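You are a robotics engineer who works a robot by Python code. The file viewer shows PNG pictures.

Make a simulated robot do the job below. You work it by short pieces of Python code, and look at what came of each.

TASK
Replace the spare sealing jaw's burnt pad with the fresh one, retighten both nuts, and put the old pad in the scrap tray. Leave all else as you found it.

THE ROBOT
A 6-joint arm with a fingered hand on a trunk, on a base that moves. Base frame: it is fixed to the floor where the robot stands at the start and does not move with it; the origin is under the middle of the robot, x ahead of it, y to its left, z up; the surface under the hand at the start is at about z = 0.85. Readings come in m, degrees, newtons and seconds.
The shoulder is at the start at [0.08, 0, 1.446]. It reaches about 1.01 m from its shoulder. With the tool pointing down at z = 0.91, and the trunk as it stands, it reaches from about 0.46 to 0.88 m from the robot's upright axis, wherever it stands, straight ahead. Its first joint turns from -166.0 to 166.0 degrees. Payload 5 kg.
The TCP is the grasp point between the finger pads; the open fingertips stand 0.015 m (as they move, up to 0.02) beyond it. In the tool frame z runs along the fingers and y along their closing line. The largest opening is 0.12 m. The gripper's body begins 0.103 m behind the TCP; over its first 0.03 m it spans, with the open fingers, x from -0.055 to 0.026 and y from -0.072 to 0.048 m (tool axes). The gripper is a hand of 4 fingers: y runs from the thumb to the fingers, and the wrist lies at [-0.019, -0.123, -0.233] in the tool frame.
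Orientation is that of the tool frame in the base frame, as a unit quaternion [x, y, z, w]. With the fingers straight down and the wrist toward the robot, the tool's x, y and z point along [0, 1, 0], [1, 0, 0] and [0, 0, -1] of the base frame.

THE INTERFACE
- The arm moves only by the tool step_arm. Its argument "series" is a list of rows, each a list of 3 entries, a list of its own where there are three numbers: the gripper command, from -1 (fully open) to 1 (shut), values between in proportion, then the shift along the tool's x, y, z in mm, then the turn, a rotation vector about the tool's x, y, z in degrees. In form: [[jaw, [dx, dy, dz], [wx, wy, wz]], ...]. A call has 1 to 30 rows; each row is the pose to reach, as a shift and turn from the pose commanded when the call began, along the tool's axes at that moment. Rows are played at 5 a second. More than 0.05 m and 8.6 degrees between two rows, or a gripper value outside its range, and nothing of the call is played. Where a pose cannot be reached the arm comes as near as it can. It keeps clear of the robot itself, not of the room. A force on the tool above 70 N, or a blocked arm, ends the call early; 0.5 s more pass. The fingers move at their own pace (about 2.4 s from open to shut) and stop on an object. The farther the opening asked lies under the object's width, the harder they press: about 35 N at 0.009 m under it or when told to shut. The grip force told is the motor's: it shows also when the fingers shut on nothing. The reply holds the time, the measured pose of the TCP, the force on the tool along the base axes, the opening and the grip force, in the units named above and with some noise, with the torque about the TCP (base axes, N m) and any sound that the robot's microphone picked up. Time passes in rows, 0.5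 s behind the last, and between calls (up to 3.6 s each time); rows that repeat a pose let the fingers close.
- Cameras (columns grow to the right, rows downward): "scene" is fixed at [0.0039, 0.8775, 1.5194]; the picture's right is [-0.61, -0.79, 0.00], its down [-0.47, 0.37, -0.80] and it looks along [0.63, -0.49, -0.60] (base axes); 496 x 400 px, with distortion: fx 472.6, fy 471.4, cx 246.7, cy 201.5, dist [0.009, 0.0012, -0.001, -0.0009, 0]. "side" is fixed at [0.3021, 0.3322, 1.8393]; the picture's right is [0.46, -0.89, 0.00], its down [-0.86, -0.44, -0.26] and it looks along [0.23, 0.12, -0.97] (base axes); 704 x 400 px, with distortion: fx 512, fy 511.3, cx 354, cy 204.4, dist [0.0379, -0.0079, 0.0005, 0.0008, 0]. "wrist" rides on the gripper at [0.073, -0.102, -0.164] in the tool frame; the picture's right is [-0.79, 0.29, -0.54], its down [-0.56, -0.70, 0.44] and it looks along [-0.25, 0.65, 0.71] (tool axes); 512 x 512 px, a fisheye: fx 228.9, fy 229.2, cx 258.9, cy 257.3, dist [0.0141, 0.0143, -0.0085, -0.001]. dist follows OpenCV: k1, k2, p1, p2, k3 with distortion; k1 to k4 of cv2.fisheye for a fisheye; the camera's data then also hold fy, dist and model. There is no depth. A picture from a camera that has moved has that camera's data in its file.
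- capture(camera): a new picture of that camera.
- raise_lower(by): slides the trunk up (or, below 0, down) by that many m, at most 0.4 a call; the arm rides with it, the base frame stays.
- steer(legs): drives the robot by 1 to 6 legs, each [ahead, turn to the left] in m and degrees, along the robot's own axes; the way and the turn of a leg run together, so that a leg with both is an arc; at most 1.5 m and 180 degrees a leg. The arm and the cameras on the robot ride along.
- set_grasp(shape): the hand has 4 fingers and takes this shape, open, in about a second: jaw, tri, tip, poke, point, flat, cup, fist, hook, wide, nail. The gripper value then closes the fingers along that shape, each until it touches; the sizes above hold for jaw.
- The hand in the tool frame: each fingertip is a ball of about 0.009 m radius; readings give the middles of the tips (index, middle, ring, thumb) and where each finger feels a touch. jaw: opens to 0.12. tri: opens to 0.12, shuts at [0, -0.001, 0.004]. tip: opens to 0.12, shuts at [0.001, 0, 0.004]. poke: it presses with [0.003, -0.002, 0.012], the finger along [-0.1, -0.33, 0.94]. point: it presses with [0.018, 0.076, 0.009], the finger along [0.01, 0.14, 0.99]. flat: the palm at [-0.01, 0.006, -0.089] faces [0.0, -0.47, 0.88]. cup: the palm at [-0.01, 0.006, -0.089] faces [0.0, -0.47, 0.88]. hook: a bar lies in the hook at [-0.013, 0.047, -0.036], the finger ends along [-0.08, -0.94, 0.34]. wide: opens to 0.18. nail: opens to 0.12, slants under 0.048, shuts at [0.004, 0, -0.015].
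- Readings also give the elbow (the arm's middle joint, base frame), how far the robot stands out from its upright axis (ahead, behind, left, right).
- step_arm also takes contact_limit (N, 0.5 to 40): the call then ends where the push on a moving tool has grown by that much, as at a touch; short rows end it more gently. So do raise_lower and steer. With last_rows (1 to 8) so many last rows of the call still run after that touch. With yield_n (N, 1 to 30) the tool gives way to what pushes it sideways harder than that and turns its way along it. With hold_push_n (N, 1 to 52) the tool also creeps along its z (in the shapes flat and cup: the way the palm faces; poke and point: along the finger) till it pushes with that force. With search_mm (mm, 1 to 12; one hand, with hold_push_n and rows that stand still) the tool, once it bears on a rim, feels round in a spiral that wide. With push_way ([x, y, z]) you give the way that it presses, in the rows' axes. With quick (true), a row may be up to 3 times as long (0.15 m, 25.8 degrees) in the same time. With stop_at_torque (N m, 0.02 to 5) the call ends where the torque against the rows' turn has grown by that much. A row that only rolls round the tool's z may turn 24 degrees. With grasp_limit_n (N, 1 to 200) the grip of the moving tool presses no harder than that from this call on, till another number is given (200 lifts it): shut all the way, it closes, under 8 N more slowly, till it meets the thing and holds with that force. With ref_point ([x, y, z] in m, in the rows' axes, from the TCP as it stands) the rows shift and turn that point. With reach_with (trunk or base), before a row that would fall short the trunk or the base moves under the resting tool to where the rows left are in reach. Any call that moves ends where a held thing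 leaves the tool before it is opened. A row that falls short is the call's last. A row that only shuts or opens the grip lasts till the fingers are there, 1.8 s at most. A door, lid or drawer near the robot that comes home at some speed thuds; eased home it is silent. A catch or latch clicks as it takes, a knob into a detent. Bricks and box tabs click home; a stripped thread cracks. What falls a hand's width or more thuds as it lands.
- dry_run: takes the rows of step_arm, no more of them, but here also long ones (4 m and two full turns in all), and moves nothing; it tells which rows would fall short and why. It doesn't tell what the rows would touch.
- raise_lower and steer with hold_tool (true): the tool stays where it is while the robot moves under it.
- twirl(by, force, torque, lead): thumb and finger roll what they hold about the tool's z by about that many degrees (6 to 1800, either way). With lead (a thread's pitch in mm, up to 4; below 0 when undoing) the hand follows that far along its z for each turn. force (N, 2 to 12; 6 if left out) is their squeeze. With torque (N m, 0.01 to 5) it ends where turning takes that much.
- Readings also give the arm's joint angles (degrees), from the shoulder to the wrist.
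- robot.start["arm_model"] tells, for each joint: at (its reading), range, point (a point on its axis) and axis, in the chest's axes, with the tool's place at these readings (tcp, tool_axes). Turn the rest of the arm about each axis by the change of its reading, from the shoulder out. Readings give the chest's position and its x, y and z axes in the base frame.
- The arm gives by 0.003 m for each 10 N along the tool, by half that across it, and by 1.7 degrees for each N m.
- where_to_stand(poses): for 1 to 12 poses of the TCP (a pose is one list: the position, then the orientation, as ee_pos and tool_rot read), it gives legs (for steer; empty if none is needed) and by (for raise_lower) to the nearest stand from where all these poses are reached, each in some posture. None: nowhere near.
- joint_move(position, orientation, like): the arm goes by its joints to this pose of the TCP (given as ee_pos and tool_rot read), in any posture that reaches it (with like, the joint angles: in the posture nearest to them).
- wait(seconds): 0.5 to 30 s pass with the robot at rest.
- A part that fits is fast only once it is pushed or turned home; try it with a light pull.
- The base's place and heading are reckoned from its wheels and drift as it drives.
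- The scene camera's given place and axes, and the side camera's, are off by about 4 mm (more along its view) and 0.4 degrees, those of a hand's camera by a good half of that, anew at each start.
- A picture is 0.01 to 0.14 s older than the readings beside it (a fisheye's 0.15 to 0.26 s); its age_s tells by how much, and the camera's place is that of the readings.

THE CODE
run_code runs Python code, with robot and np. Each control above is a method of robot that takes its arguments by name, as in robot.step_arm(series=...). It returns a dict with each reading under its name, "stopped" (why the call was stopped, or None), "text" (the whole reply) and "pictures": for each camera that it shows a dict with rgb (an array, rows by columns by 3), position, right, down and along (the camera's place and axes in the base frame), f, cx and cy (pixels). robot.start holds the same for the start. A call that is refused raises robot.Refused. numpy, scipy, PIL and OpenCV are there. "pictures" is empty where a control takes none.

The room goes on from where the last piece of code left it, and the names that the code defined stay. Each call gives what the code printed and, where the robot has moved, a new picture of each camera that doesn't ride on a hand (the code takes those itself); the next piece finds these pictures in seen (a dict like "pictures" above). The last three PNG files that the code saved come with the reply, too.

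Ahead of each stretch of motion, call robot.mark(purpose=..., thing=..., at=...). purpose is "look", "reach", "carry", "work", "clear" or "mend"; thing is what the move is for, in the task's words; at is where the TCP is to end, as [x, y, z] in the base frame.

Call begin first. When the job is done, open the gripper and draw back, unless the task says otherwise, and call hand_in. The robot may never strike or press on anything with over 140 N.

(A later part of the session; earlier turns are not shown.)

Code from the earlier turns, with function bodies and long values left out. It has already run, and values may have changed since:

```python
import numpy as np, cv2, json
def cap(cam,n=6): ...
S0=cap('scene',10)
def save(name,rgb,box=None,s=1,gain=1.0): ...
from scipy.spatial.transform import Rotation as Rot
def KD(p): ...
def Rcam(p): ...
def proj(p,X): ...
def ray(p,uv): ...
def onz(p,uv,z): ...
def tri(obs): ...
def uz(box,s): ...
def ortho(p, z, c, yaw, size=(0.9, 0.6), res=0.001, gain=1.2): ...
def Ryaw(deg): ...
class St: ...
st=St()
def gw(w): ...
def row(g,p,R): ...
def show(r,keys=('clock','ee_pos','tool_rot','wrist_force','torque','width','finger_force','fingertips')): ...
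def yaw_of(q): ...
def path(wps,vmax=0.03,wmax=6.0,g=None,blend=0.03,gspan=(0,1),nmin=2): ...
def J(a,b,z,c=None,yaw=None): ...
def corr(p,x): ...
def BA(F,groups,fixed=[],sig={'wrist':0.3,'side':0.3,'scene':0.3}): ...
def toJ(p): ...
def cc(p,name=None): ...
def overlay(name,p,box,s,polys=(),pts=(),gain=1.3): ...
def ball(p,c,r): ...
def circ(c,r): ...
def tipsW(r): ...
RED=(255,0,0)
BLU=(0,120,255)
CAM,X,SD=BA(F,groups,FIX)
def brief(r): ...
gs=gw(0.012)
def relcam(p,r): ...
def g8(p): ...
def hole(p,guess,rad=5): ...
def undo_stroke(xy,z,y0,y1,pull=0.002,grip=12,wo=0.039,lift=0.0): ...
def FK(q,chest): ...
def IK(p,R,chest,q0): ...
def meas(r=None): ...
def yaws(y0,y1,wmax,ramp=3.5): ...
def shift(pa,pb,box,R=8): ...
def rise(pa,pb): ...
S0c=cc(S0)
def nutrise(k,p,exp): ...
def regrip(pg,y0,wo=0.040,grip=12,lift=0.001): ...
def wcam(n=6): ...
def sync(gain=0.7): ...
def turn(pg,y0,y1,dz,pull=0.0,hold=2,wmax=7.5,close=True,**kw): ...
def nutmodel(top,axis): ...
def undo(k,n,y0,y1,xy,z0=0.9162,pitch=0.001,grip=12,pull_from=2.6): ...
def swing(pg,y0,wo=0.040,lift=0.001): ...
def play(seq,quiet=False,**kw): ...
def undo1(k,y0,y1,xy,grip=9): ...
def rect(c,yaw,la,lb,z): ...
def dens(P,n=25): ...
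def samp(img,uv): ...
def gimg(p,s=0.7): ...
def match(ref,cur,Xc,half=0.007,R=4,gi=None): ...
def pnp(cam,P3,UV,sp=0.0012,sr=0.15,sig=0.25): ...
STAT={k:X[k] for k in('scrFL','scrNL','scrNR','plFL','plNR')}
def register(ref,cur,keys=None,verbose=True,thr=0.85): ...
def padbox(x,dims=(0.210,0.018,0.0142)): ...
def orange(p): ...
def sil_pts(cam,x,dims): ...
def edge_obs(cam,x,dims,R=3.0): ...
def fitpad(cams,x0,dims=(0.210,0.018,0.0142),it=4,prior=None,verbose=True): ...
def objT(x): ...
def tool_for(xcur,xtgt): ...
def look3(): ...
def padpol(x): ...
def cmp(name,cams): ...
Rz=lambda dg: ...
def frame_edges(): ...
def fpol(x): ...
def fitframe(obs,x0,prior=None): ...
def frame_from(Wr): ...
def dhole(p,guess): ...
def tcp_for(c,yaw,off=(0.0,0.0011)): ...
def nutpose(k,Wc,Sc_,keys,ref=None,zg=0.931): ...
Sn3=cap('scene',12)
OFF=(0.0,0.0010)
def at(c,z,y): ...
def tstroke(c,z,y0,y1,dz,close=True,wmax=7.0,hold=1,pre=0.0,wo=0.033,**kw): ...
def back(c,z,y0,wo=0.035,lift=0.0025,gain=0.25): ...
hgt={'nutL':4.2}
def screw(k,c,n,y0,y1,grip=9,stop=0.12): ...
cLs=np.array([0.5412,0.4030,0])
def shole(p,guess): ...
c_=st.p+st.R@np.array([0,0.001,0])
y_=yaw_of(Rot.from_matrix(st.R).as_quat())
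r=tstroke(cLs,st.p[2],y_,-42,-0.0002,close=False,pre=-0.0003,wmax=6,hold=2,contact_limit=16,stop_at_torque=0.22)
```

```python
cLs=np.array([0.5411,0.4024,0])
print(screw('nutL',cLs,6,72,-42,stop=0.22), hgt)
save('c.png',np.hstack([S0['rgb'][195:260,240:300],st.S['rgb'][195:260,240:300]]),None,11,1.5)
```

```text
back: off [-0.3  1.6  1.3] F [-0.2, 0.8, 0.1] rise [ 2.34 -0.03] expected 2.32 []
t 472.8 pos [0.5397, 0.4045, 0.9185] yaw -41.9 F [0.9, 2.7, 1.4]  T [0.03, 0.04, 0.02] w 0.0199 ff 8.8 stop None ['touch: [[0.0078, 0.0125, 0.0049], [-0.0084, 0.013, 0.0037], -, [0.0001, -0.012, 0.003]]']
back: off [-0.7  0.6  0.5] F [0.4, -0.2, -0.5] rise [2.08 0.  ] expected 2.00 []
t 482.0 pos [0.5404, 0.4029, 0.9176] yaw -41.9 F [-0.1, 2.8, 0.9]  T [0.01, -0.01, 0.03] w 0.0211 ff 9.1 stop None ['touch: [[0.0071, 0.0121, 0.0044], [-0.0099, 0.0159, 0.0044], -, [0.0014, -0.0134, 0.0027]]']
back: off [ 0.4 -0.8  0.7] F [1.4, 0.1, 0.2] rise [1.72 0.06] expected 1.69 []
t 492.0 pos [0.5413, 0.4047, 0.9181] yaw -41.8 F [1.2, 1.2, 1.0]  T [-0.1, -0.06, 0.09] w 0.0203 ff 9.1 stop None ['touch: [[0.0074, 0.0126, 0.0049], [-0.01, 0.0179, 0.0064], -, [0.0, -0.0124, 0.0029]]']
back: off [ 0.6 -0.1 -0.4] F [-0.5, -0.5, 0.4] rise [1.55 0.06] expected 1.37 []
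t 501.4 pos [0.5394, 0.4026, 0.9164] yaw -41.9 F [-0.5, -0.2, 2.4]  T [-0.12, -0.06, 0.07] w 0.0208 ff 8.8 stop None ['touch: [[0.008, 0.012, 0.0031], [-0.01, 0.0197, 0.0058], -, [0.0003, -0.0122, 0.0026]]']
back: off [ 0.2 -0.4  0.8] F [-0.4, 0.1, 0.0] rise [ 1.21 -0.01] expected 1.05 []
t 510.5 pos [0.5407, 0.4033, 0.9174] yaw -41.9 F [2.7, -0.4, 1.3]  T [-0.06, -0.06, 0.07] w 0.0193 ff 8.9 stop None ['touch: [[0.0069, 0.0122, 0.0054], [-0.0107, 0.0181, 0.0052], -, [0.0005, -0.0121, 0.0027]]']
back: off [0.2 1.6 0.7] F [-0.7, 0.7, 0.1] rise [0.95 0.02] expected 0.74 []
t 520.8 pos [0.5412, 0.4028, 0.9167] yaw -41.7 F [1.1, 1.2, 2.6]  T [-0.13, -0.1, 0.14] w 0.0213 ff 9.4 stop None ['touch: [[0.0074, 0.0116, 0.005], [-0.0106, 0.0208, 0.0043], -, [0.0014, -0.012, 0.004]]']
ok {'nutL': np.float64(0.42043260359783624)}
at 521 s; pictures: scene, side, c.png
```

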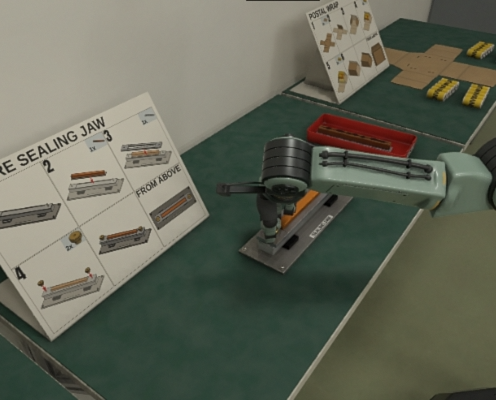

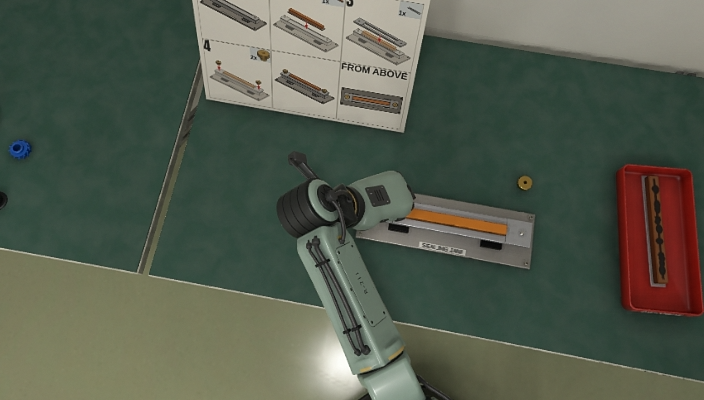

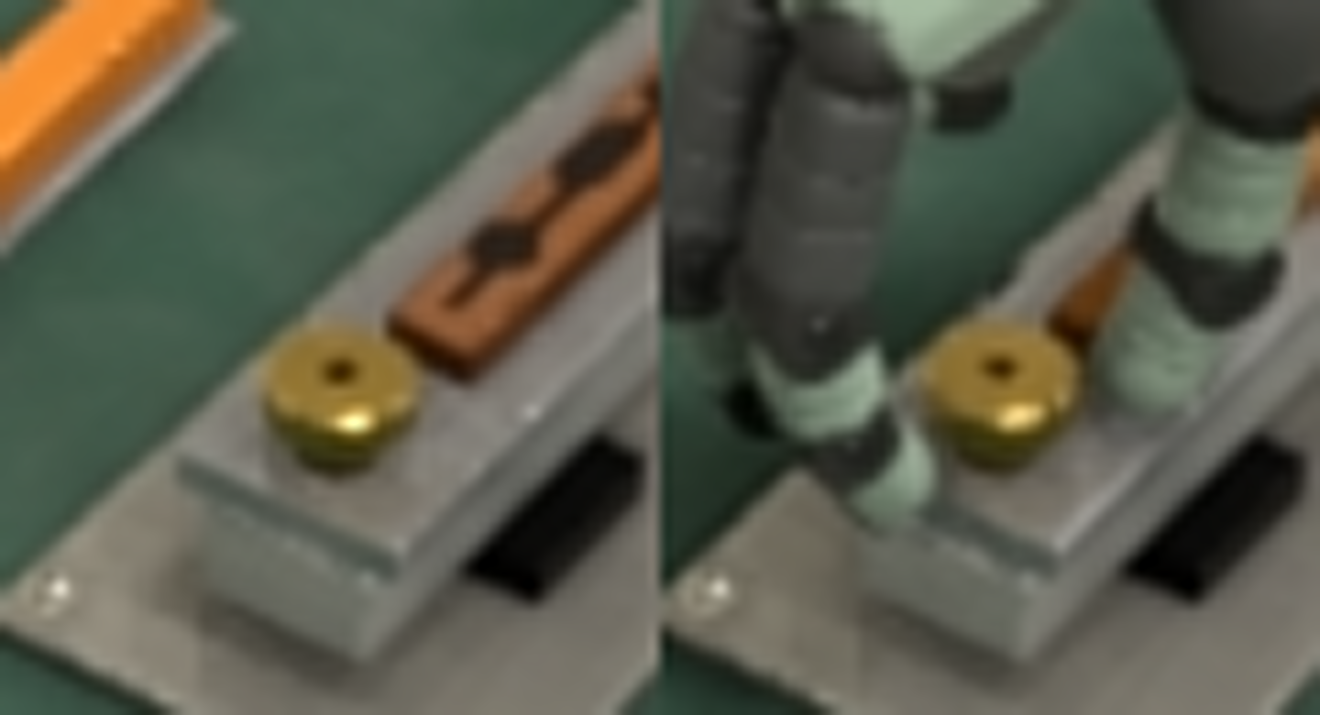

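```python
def back(c,z,y0,wo=0.035,lift=0.001,gain=0.25):
    p0=st.p.copy(); R0=st.R; yc=yaw_of(Rot.from_matrix(st.R).as_quat()); z0=p0[2]
    seq=[(gw(0.027),p0+[0,0,lift*0.8],R0),(gw(wo),p0+[0,0,lift],R0)] if lift>0.002 else [(gw(wo),p0,R0)]
    e0=p0-at(c,z0,yc)[0]
    for y in yaws(yc,y0,12,3):
        f=(y-yc)/(y0-yc); zz=(z0+lift)+(z-z0-lift)*f**3 if lift>0.002 else z0+(z-z0)*f+lift*np.sin(np.pi*f)
        p,R=at(c,zz,y); seq.append((gw(wo+0.003*np.sin(np.pi*f)),p+e0*(1-f),R))
    r=play(seq,quiet=True); e=sync(gain); return r,e
def screw(k,c,n,y0,y1,grip=9,stop=0.22,lift=0.001,wmax=7.0,hold=0):
    for i in range(n):
        z=0.9162+max(hgt[k],0)*0.001+0.0004
        r,e=back(c,z,y0,lift=lift if i==0 else 0.001)
        S=cap('scene',10); st.S=S; ri=nutrise(k,S,hgt[k]); print('back: off',np.round(e*1000,1),'rise',np.round(ri,2),'expected %.2f'%hgt[k], [l_ for l_ in r['text'].split('\n') if l_.startswith('touch')])
        if r['stopped']: brief(r); return 'stopped'
        if ri[0]>hgt[k]+0.8: return 'not sinking'
        r=tstroke(c,z,y0,y1,-0.001*abs(y1-y0)/360,pre=-0.0003,grasp_limit_n=grip,contact_limit=18,stop_at_torque=stop,hold=hold,wmax=wmax); brief(r)
        yn=yaw_of(r['tool_rot']); hgt[k]-=abs(y0-yn)/360
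        if r['stopped']: return 'stop'
        if r['torque'][2]>0.1: return 'torque'
    return 'ok'
hgt['nutL']=0.6
print(screw('nutL',cLs,3,72,-10,grip=14,lift=0.004,wmax=6), hgt)
```

```text
back: off [ 0.5 -0.5 -0.6] rise [0.52 0.01] expected 0.60 ['touch: [-, -, -, [0.0049, -0.033, 0.0157]]']
t 529.2 pos [0.5397, 0.4021, 0.916] yaw -10.0 F [-3.3, 0.1, 0.9]  T [0.0, 0.02, 0.06] w 0.0226 ff 14.1 stop None ['touch: [[0.0079, 0.0143, 0.0043], [-0.0071, 0.0134, 0.0035], -, [-0.0011, -0.0111, 0.0026]]']
back: off [-0.2  1.  -0.6] rise [ 0.1 -0.1] expected 0.37 []
t 537.0 pos [0.5402, 0.4019, 0.9168] yaw -10.1 F [0.4, 0.9, 0.6]  T [-0.02, 0.04, 0.07] w 0.0193 ff 14.5 stop None ['touch: [[0.0079, 0.0133, 0.0056], [-0.0094, 0.0131, 0.004], -, [0.0007, -0.0121, 0.0029]]']
back: off [-0.8 -0.4  0.9] rise [-0.17 -0.07] expected 0.14 []
t 545.8 pos [0.5402, 0.4032, 0.917] yaw -4.1 F [0.0, -0.2, 0.9]  T [0.03, 0.0, 0.19] w 0.0208 ff 14.3 stop stopped in row 18: the torque grew by the amount asked; the commanded pose is now the measured one ['touch: [[0.0067, 0.0144, 0.0039], [-0.0075, 0.0132, 0.0044], -, [0.0003, -0.0119, 0.003]]', 'stopped in row 18: the torque grew by the amount asked; the commanded pose is now the measured one']
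stop {'nutL': np.float64(-0.06736526919530886)}
at 546 s; pictures: scene, side
```

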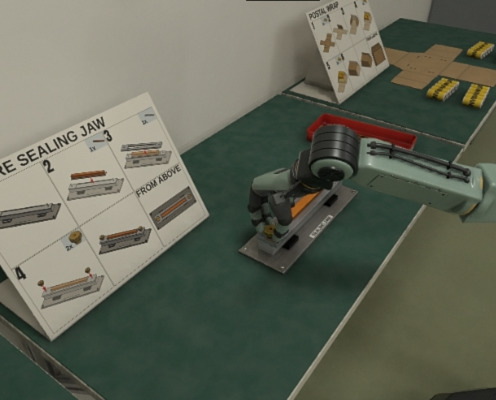

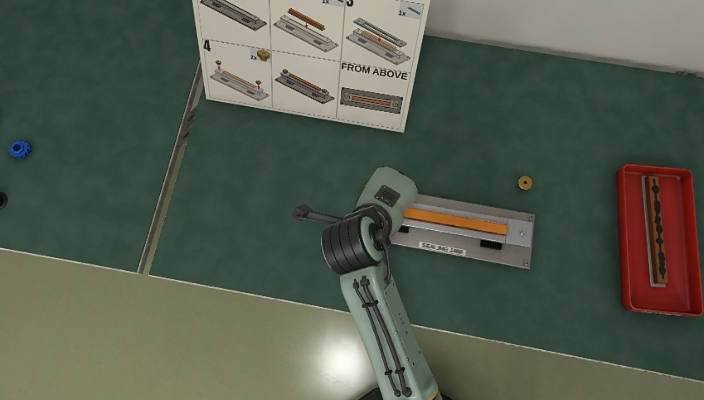

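```python
robot.mark(purpose='work',thing='left nut (tighten)',at=[0.541,0.402,0.9163])
zt=0.9163
r,e=back(cLs,zt,48); S=cap('scene',10); print(e,nutrise('nutL',S,0))
r=play([(gw(0.031),*at(cLs,zt,48)),(gw(0.008),*at(cLs,zt,48)),(gw(0.008),*at(cLs,zt,48))],quiet=True,grasp_limit_n=28); brief(r)
gt=gw(0.008)
seq=[(gt,*at(cLs,zt,y)) for y in yaws(48,-6,2.4,2)]
r=play(seq,quiet=True,stop_at_torque=0.45,contact_limit=20); brief(r); print(r['fingertips'])
```

```text
[-0.0011 -0.0001 -0.001 ] (-0.34180581930704884, -0.03901899666302949)
t 550.2 pos [0.5399, 0.4013, 0.9146] yaw 47.4 F [-1.4, -0.3, 0.7] [-0.77, -0.58, 0.23] T [-0.03, 0.01, -0.05] w 0.018 ff 22.5 stop None ['touch: [[0.0076, 0.0126, 0.0045], [-0.0071, 0.0123, 0.0042], -, [0.0001, -0.0128, 0.0036]]']
t 557.1 pos [0.5451, 0.4057, 0.9171] yaw -6.3 F [13.4, 11.3, -0.3]  T [-0.05, -0.02, 0.07] w 0.0086 ff 8.7 stop None ['touch: [-, [-0.0104, 0.0082, 0.0039], -, [0.0096, 0.0034, -0.0001]]']
[[0.0096, 0.011, 0.0038], [-0.0116, 0.0153, 0.0045], [-0.0332, -0.0045, -0.0778], [0.016, 0.0041, -0.004]]
at 557 s; pictures: scene, side
```

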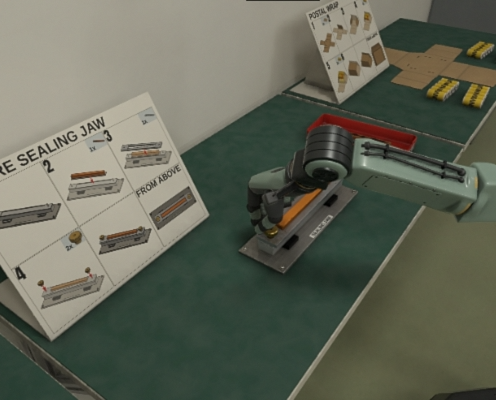

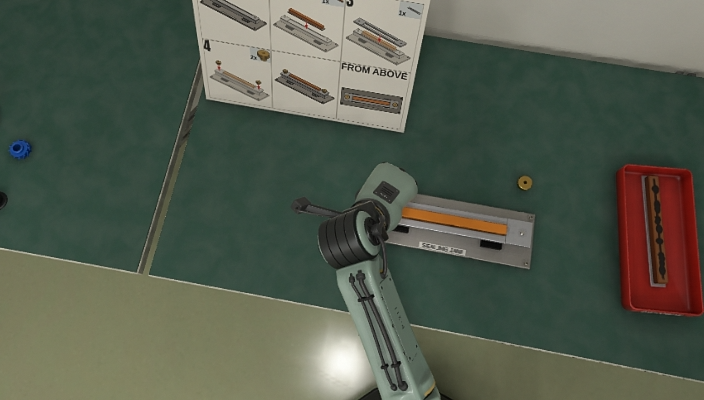

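```python
W=wcam(8); S=cap('scene',10)
save('a.png',W['rgb'],(200,250,310,360),8,1.5); save('c.png',S['rgb'],(240,195,300,260),11,1.5)
print(st.last['text'])
```

```text
clock: 557.1
ee_pos: [0.5451, 0.4057, 0.9171]
tool_rot: [0.745, 0.667, 0.003, 0.002]
wrist_force: [13.4, 11.3, -0.3]
torque: [-0.05, -0.02, 0.07]
width: 0.0086
finger_force: 8.7
shape: tri
fingertips: [[0.0096, 0.011, 0.0038], [-0.0116, 0.0153, 0.0045], [-0.0332, -0.0045, -0.0778], [0.016, 0.0041, -0.004]]
touch: [-, [-0.0104, 0.0082, 0.0039], -, [0.0096, 0.0034, -0.0001]]
joint angles: [-49.8, 21.6, 0.0, 85.0, -30.4, -84.1, 53.3]
elbow: [0.2007, 0.1414, 1.089]
joints allow a turn about the tool's z of: [80.0, -160.0]
trunk travel left (down, up): [-0.735, 0.105]
robot x, y, heading: [0.0, 0.0015, 0.1]
stands out: [0.607, 0.296, 0.511, 0.338]
chest position: [0.0022, 0.0024, 1.4545]
chest axes: [[1.0, -0.0015, -0.0016], [0.0015, 1.0, -0.0016], [0.0016, 0.0016, 1.0]]
at 557 s; pictures: a.png, c.png
```

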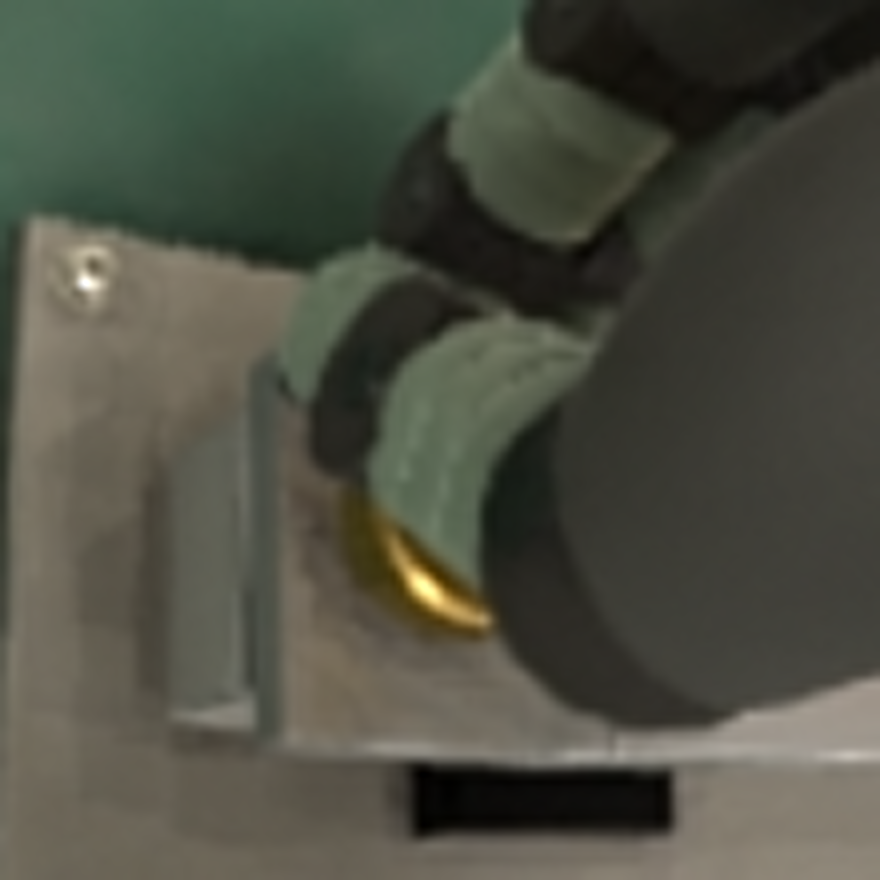

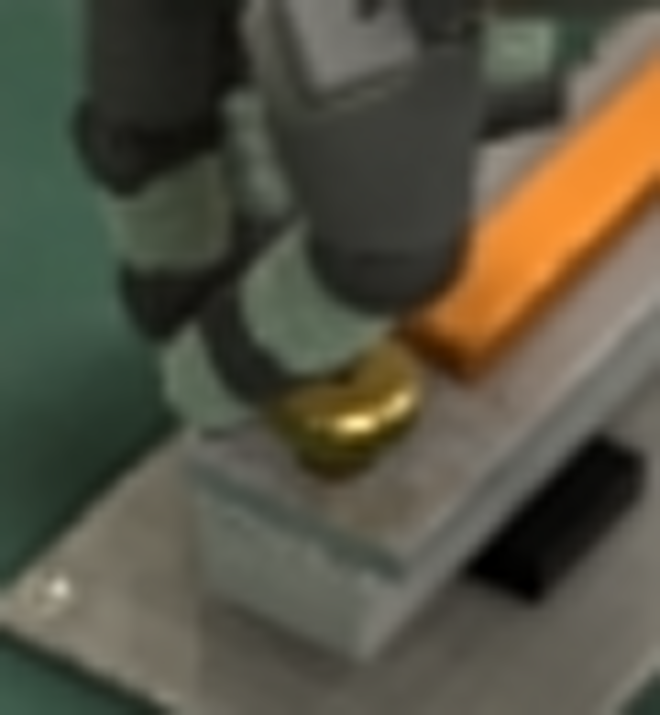

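```python
for p_,r_ in st.log[-8:]:
    print(r_['clock'],'yaw %.1f'%yaw_of(r_['tool_rot']),r_['torque'],r_['finger_force'],np.round(np.array(r_['fingertips'])[[0,1,3]]*1000,1).tolist())
robot.mark(purpose='mend',thing='left nut (free the thumb and grip anew)',at=[0.541,0.402,0.924])
p0=st.p.copy(); R0=st.R.copy()
seq=[(gw(0.02),p0+[0,0,0.003],R0),(gw(0.036),p0+[0,0,0.008],R0),(gw(0.040),p0+[0,0,0.008],R0)]
r=play(seq,quiet=True,grasp_limit_n=15); brief(r); print(r['fingertips'])
S=cap('scene',10); print(nutrise('nutL',S,0)); save('c.png',np.hstack([S0['rgb'][195:260,240:300],S['rgb'][195:260,240:300]]),None,11,1.5)
```

```text
529.2 yaw -10.0 [0.0, 0.02, 0.06] 14.1 [[10.7, 19.9, 3.9], [-11.0, 20.0, 4.2], [1.0, -17.6, 3.1]]
532.5 yaw 72.3 [0.01, 0.0, 0.04] 0.1 [[10.7, 26.6, 4.8], [-11.3, 26.5, 5.1], [0.3, -27.8, 2.8]]
537.0 yaw -10.1 [-0.02, 0.04, 0.07] 14.5 [[12.4, 18.5, 5.3], [-11.9, 17.8, 4.2], [0.9, -18.0, 3.2]]
540.3 yaw 71.9 [0.0, 0.01, -0.02] 0.1 [[12.2, 25.8, 5.6], [-12.2, 27.2, 5.0], [0.0, -28.2, 2.7]]
545.8 yaw -4.1 [0.03, 0.0, 0.19] 14.3 [[11.3, 17.9, 4.2], [-12.1, 19.5, 3.9], [-1.2, -18.8, 3.4]]
548.6 yaw 47.5 [0.04, 0.06, 0.02] 0.1 [[11.1, 27.2, 5.0], [-11.9, 26.0, 3.9], [0.5, -26.9, 2.6]]
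550.2 yaw 47.4 [-0.03, 0.01, -0.05] 22.5 [[12.6, 17.8, 4.9], [-10.5, 17.9, 5.1], [1.8, -18.6, 2.1]]
557.1 yaw -6.3 [-0.05, -0.02, 0.07] 8.7 [[9.6, 11.0, 3.8], [-11.6, 15.3, 4.5], [16.0, 4.1, -4.0]]
t 558.6 pos [0.5398, 0.4023, 0.9245] yaw -6.6 F [-0.9, 0.0, -0.4]  T [0.0, -0.01, 0.01] w 0.04 ff 0.0 stop None []
[[0.0109, 0.0295, 0.0053], [-0.0111, 0.0286, 0.0036], [-0.0325, -0.0079, -0.0644], [0.0003, -0.0301, 0.0041]]
(-0.16904958988726743, -0.036160840977290436)
at 559 s; pictures: scene, side, c.png
```

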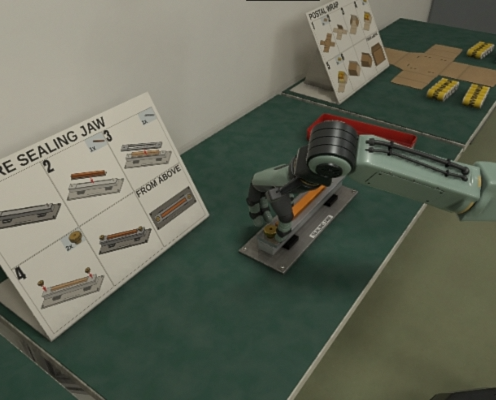

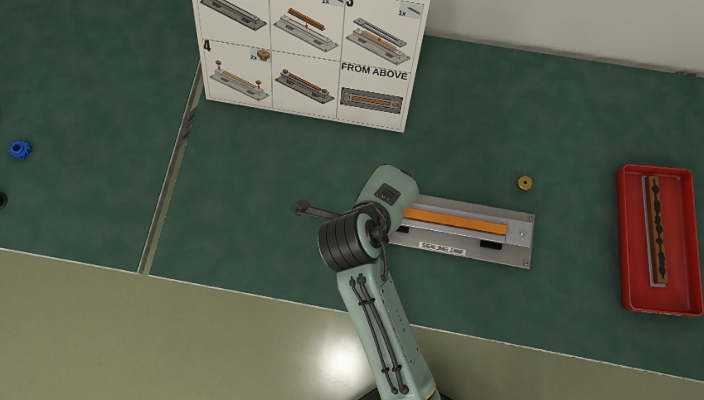

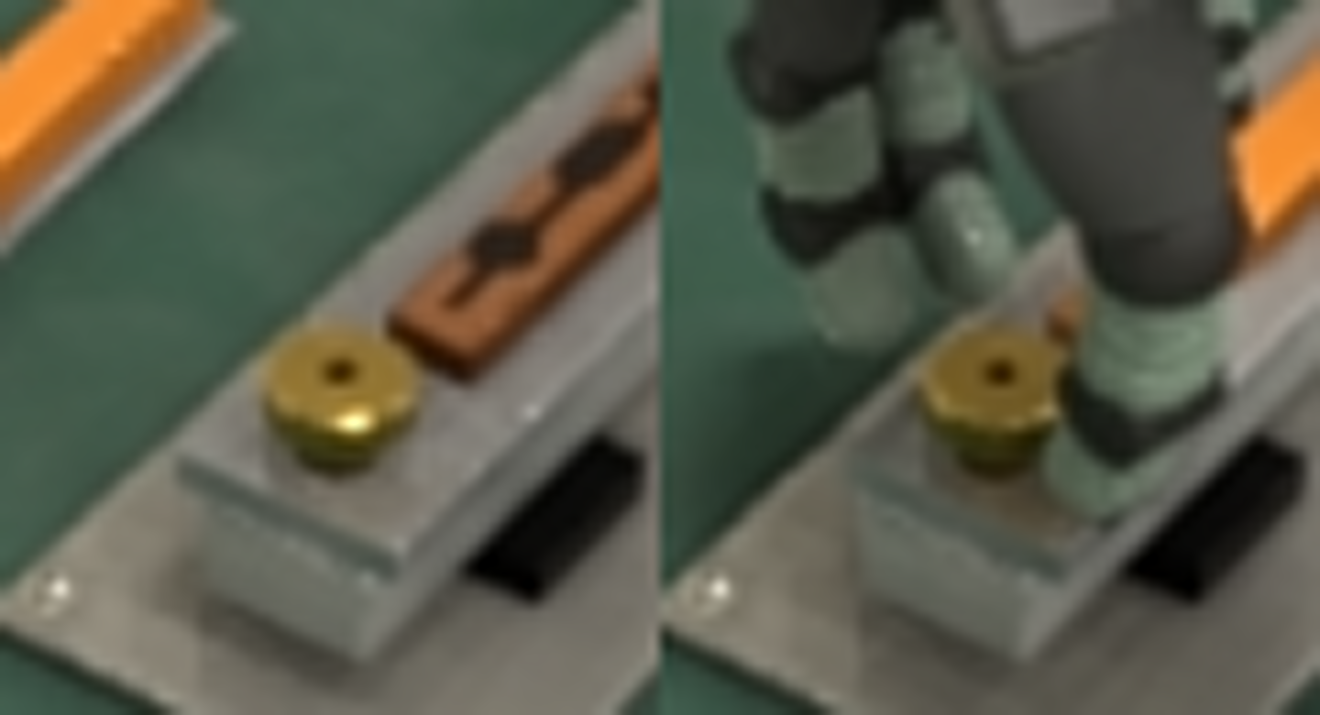

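```python
print(sync(0.5))
robot.mark(purpose='work',thing='left nut (tighten)',at=[0.541,0.402,0.9163])
cLs=np.array([0.5413,0.4026,0]); zt=0.9165
seq=path([at(cLs,0.9235,30),at(cLs,zt,50)],vmax=0.005,wmax=8,g=gw(0.036))
r=play(seq,quiet=True); brief(r); print(sync(0.4))
W=wcam(8); print('hole',hole(W,(259,305),6))
r=play([(gw(0.031),*at(cLs,zt,50)),(gs,*at(cLs,zt,50)),(gs,*at(cLs,zt,50)),(gs,*at(cLs,zt,50))],quiet=True,grasp_limit_n=16); brief(r); print(r['fingertips'])
W=wcam(8); print('hole',hole(W,(259,305),6))
def tight_step(c,z,y1,lim,wm=1.5):
    y0=yaw_of(Rot.from_matrix(st.R).as_quat())
    seq=[(gs,*at(c,z,y)) for y in yaws(y0,y1,wm,1.5)]; seq+=[seq[-1]]*2
    r=play(seq,quiet=True,stop_at_torque=lim,contact_limit=10); brief(r); print('   tips',np.round(np.array(r['fingertips'])[[0,1,3]]*1000,1).tolist()); return r
r=tight_step(cLs,zt,40,0.32)
```

```text
[-0.0001  0.      0.0003]
t 560.9 pos [0.5414, 0.402, 0.916] yaw 49.5 F [-0.5, 0.2, -0.1]  T [0.01, 0.0, -0.01] w 0.0366 ff 0.0 stop None []
[ 0.0004 -0.0001  0.0001]
hole [258.7556 304.285 ]
t 562.9 pos [0.5401, 0.4003, 0.9164] yaw 49.5 F [-1.5, -1.0, -0.1] [-0.37, -0.79, 0.18] T [0.02, -0.03, -0.02] w 0.02 ff 16.3 stop None ['touch: [[0.009, 0.0127, 0.004], [-0.0077, 0.0133, 0.0048], -, [-0.0002, -0.012, 0.0043]]']
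[[0.0105, 0.0184, 0.0056], [-0.0111, 0.0186, 0.0037], [-0.0325, -0.0069, -0.0755], [0.0009, -0.0186, 0.0034]]
hole [259.1391 303.7544]
t 565.1 pos [0.54, 0.4011, 0.9153] yaw 39.9 F [-3.0, 1.1, 0.5] [-1.74, 1.65, 0.5] T [-0.01, -0.06, 0.14] w 0.0193 ff 15.9 stop None ['touch: [[0.0073, 0.0118, 0.0035], [-0.0082, 0.0132, 0.0051], -, [-0.0009, -0.0131, 0.0032]]']
   tips [[10.4, 17.8, 3.9], [-11.2, 17.7, 5.5], [-1.7, -19.3, 3.1]]
at 565 s; pictures: scene, side
```

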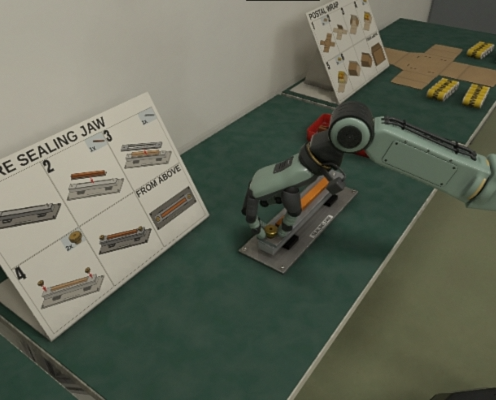

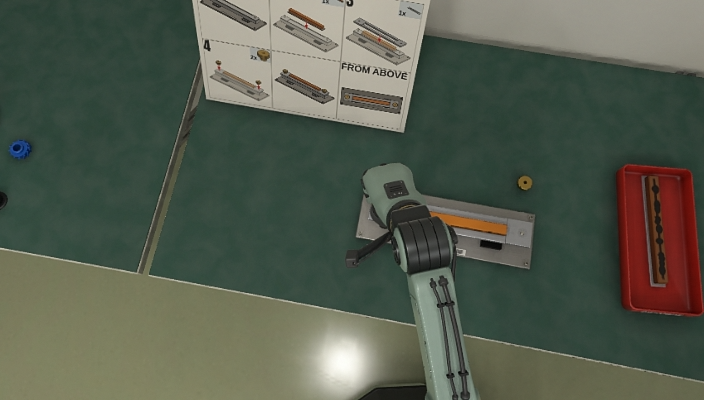

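```python
for y1 in (30,20,10):
    r=tight_step(cLs,zt,y1,0.3)
    tp=np.array(r['fingertips'])
    if r['stopped'] or r['torque'][2]>0.34 or abs(tp[3,0])>0.006: break
```

```text
t 567.3 pos [0.54, 0.4009, 0.9155] yaw 30.0 F [-1.2, -0.1, 0.1] [-1.26, -1.04, 0.13] T [0.0, 0.04, 0.28] w 0.0176 ff 15.9 stop None ['touch: [[0.0083, 0.0132, 0.0037], [-0.0074, 0.014, 0.0046], -, [-0.0011, -0.0115, 0.0034]]']
   tips [[11.6, 18.4, 4.5], [-11.4, 18.4, 4.3], [-1.7, -19.3, 3.1]]
t 569.5 pos [0.5388, 0.4041, 0.917] yaw 20.2 F [-2.0, 3.2, -0.5] [-1.7, 3.96, 0.42] T [-0.02, -0.02, 0.16] w 0.0186 ff 16.1 stop None ['touch: [[0.0071, 0.0127, 0.0037], [-0.0084, 0.0126, 0.0051], -, [0.0038, -0.0119, 0.0034]]']
   tips [[10.7, 16.6, 4.0], [-11.4, 18.4, 4.3], [3.9, -19.5, 3.2]]
t 571.7 pos [0.5393, 0.4043, 0.9155] yaw 10.0 F [-3.2, 7.5, -0.3] [-2.84, 6.93, -0.26] T [0.02, 0.06, 0.15] w 0.0178 ff 15.9 stop None ['touch: [[0.0073, 0.0115, 0.0042], [-0.009, 0.0127, 0.0052], -, [0.0001, -0.0114, 0.003]]']
   tips [[11.3, 15.6, 4.2], [-10.9, 19.1, 4.2], [-0.2, -19.9, 3.3]]
at 572 s; pictures: scene, side
```

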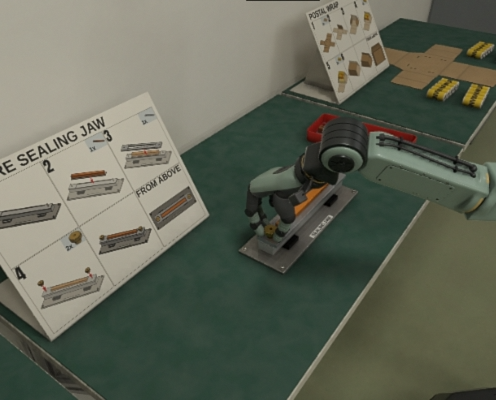

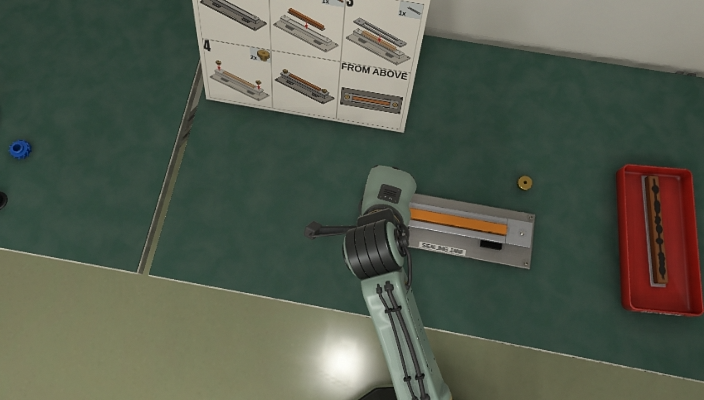

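```python
robot.mark(purpose='clear',thing='left nut',at=[0.541,0.402,0.95])
p0=st.p.copy(); R0=st.R.copy()
r=play([(gw(0.038),p0,R0)],quiet=True); brief(r); print(sync(0.4))
cR=np.array([0.7272,0.1717,0.8667]); Y0=80
pn,Rn=tcp_for(np.r_[cR[:2],0.892],Y0)
robot.mark(purpose='reach',thing='right nut',at=[float(pn[0]),float(pn[1]),0.867])
seq=path([(np.r_[p0[:2],0.955],R0),(np.r_[pn[:2],0.955],Ryaw(Y0-3)),(pn,Rn)],vmax=0.032,wmax=8,g=gw(0.042),blend=0.035)
print(len(seq), robot.dry_run(series=[row(*x) for x in seq]+[row(gs,*tcp_for(cR,Y0))])['text'])
r=play(seq+[seq[-1]],quiet=True); brief(r); print(r['fingertips']); print(sync(0.6))
W=wcam(10); h=hole(W,proj(W,np.r_[cR[:2],0.8672])[0],6); print(onz(W,h,0.8672))
t=W['tp']+np.array(r['fingertips'])@W['tR'].T
overlay('a.png',W,(130,220,330,420),5,[(ball(W,x,0.009),RED) for x in t[[0,1,3]]]+[(circ(np.r_[cR[:2],0.8675],0.014),BLU)],pts=[(v,RED) for v in STAT.values()],gain=1.3);
SL=cap('scene',12); print(nutrise('nutL',SL,0))
save('b.png',np.hstack([SL['rgb'][165:265,250:350],S0['rgb'][165:265,250:350]]),None,7,1.4)
```

```text
t 574.5 pos [0.5399, 0.4055, 0.9155] yaw 10.3 F [0.6, -0.3, 0.0] [-0.08, -0.07, 0.33] T [0.02, 0.0, 0.02] w 0.0391 ff 0.0 stop None []
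[-0.0009  0.0033 -0.0007]
17 every row is in reach
fingertips at the last pose, as now bent (base frame): [[0.72, 0.196, 0.863], [0.742, 0.193, 0.863], [0.757, 0.153, 0.933], [0.72, 0.138, 0.863]]
t 578.6 pos [0.7247, 0.168, 0.8922] yaw 79.6 F [-0.2, -0.6, 0.9]  T [-0.02, 0.0, 0.0] w 0.0415 ff 0.0 stop None []
[[0.0114, 0.0289, 0.0048], [-0.0113, 0.0303, 0.0054], [-0.0332, -0.008, -0.0648], [-0.0001, -0.0303, 0.0025]]
[-0.0014 -0.0025  0.0009]
[0.7296 0.1716 0.8672]
(-0.08637811470989071, -0.0014290778428695272)
at 579 s; pictures: scene, side, a.png, b.png
```

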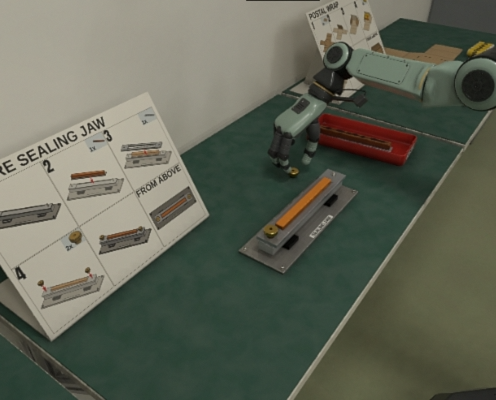

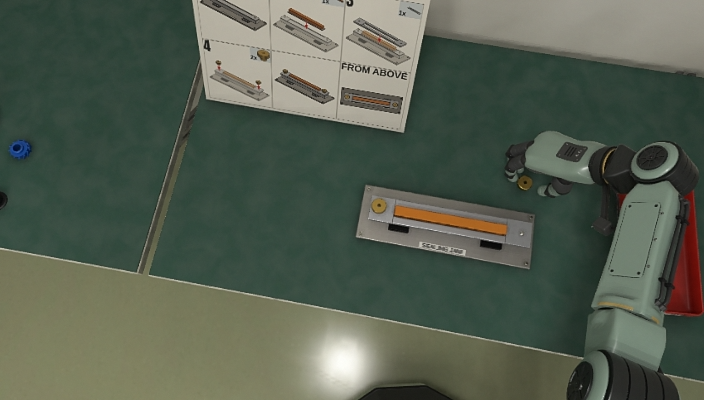

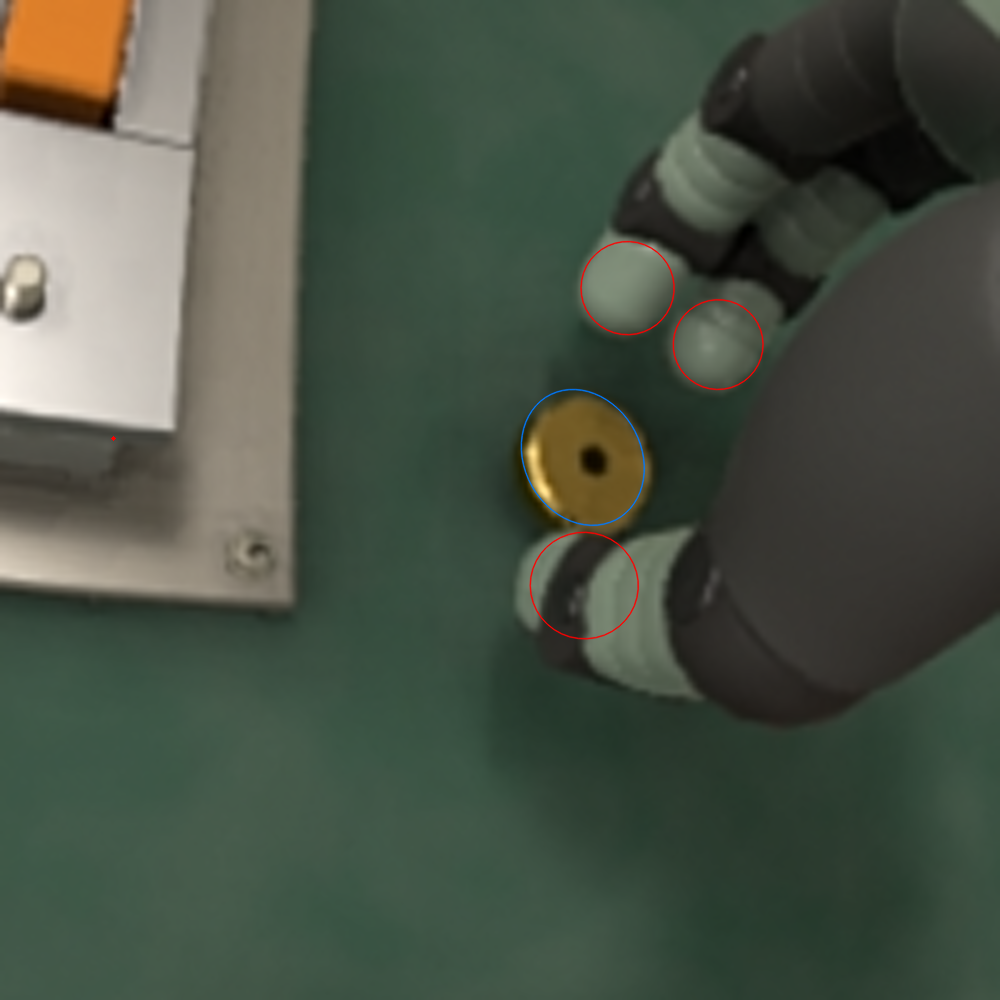

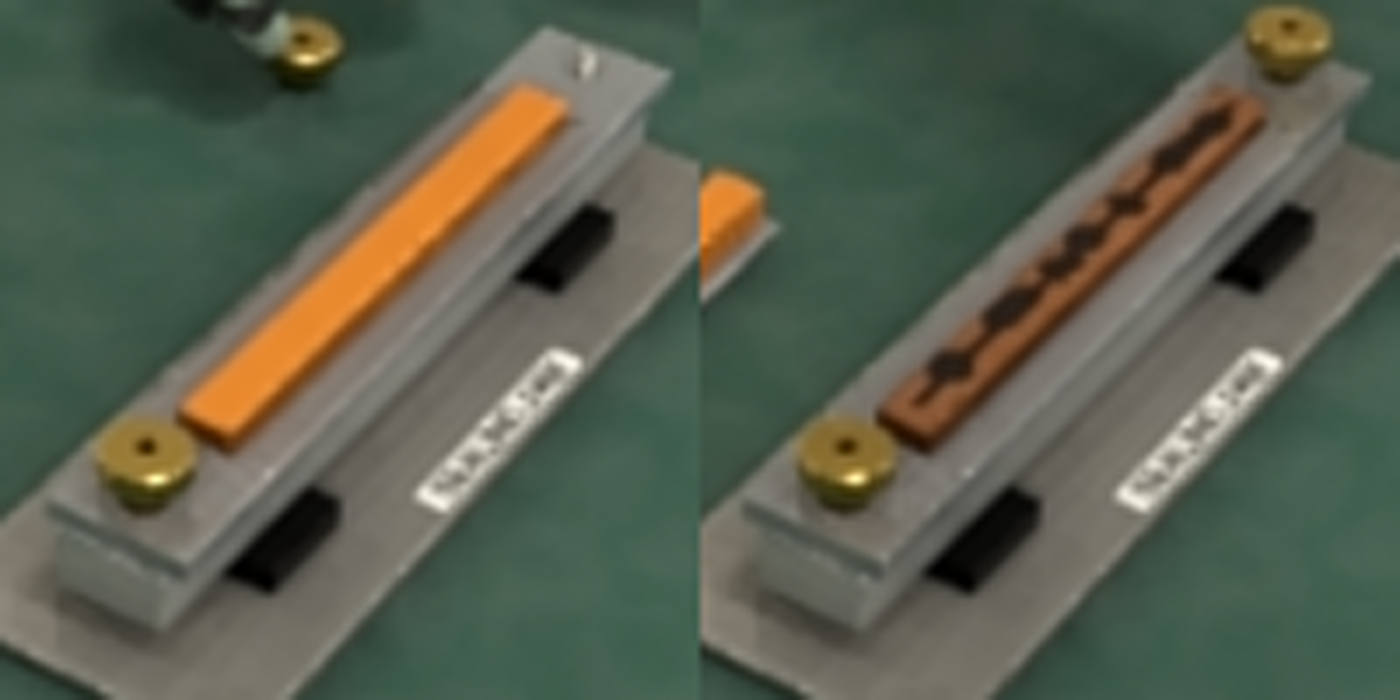

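```python
import inspect
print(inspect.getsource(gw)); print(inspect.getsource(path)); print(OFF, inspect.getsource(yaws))
W=wcam()
print(W['tp'], st.p, yaw_of(Rot.from_matrix(W['tR']).as_quat()))
g=proj(W,np.array([0.7296,0.1716,0.8672]))[0]; h=hole(W,g,6); print(g,h,onz(W,h,0.8672))
save('w.png',W['rgb'],None,2)
S=cap('scene',4); save('s.png',S['rgb'],None,2)
```

```text
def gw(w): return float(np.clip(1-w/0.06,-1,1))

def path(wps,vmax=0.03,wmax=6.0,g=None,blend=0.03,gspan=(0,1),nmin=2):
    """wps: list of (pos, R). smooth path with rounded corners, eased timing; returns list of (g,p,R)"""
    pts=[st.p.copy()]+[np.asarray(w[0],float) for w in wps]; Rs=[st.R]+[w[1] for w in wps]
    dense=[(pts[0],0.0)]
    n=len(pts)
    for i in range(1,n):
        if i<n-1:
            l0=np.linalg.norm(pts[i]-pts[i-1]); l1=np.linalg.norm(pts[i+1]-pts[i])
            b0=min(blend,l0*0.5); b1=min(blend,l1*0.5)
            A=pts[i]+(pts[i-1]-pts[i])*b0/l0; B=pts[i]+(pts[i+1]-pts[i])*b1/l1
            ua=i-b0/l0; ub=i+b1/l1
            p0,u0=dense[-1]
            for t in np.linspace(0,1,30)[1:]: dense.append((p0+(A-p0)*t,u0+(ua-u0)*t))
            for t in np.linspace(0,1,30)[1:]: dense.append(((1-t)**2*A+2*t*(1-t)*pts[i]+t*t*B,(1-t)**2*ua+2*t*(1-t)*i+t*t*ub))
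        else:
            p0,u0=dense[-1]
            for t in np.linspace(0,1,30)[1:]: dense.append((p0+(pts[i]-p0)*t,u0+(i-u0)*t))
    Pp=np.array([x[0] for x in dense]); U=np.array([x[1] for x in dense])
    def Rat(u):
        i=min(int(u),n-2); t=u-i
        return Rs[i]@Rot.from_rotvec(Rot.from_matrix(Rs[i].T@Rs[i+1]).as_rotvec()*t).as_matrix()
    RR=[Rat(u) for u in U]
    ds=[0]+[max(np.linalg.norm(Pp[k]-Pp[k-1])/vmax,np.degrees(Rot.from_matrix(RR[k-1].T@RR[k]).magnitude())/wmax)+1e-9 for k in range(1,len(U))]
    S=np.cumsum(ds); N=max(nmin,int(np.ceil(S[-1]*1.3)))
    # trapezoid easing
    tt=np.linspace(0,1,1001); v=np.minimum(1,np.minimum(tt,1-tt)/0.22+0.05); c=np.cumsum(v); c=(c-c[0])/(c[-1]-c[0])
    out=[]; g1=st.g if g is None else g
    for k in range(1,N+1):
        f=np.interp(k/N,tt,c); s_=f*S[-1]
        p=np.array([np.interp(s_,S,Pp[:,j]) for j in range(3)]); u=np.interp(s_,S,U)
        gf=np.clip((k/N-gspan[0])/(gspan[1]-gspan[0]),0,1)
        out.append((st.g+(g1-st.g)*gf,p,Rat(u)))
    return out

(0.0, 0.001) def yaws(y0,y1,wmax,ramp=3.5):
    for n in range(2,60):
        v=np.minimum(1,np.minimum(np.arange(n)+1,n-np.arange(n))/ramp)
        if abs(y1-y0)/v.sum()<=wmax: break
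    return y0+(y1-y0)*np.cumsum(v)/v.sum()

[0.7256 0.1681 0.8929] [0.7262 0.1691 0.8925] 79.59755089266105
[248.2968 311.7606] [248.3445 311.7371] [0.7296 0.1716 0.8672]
at 579 s; pictures: w.png, s.png
```

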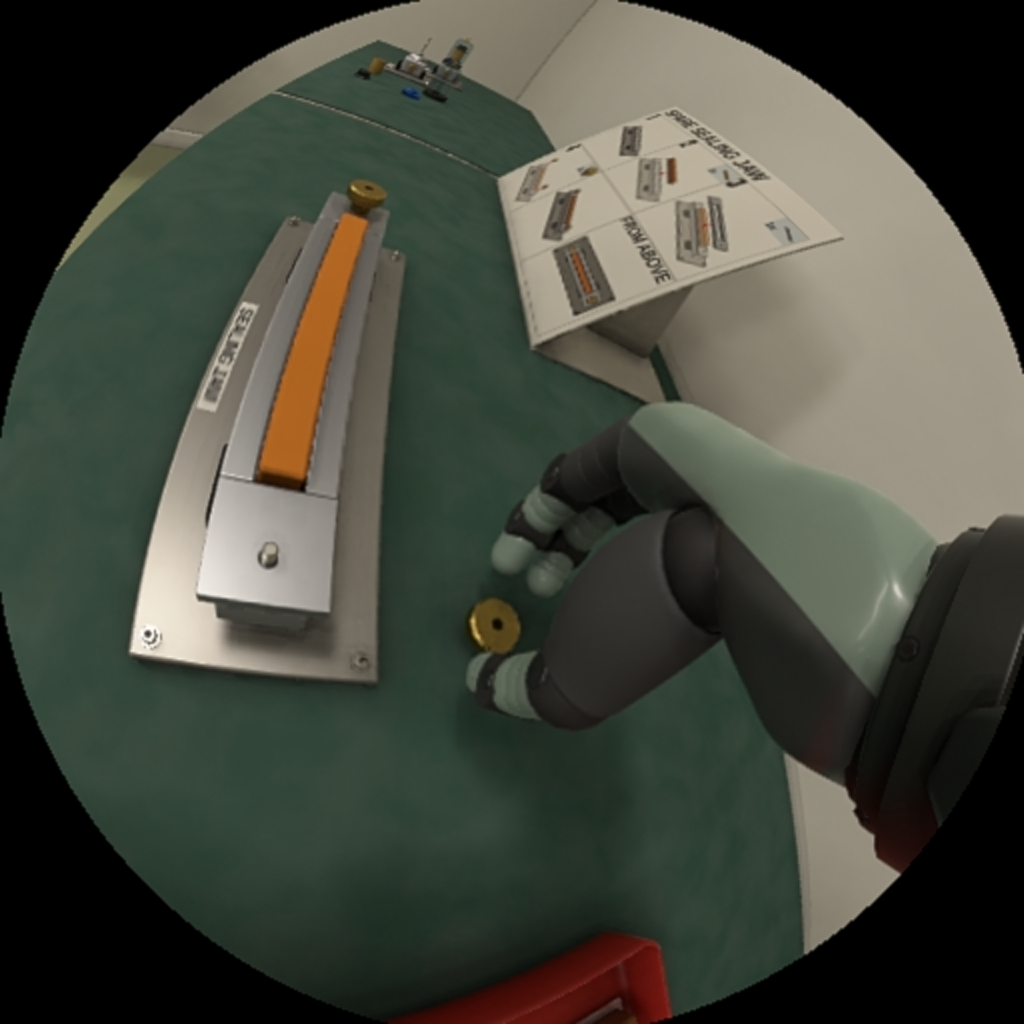

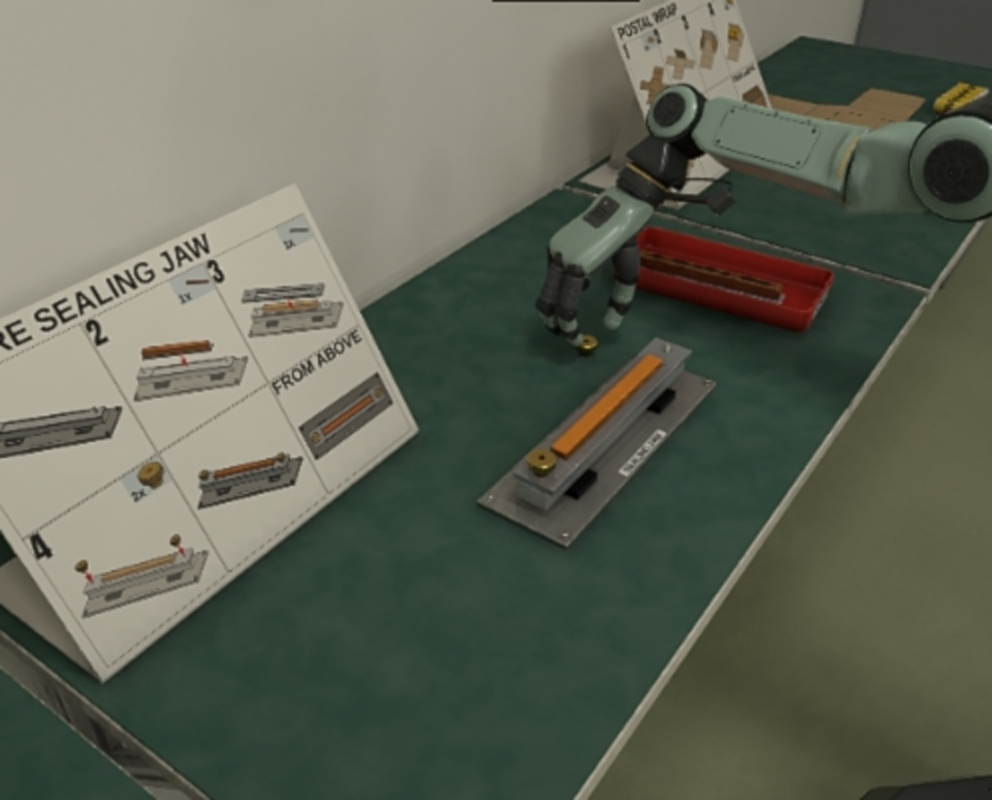

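```python
cR=np.array([0.7290,0.1716,0.8667])
robot.mark(purpose="reach",thing="right nut",at=[0.729,0.1706,0.8667])
r=play(path([tcp_for(cR,80)],vmax=0.008,g=gw(0.035)),quiet=True); brief(r)
W=wcam(); print('meas',W['tp'],'cmd',st.p)
g=proj(W,np.array([0.7296,0.1716,0.8672]))[0]; h=hole(W,g,6); P=onz(W,h,0.8672); print(g,h,P,'tool mm',W['tR'].T@(P-W['tp'])*1000)
save('w.png',W['rgb'],(200,240,330,370),6)
```

```text
t 580.0 pos [0.7272, 0.1694, 0.8667] yaw 79.7 F [-0.5, -1.3, -0.2]  T [-0.01, -0.02, 0.01] w 0.0331 ff 0.2 stop None []
meas [0.7277 0.1691 0.8671] cmd [0.7288 0.1705 0.8667]
[260.6188 304.473 ] [259.3543 304.9833] [0.7284 0.1706 0.8672] tool mm [-0.4234  1.5833 -0.1345]
at 580 s; pictures: scene, side, w.png
```

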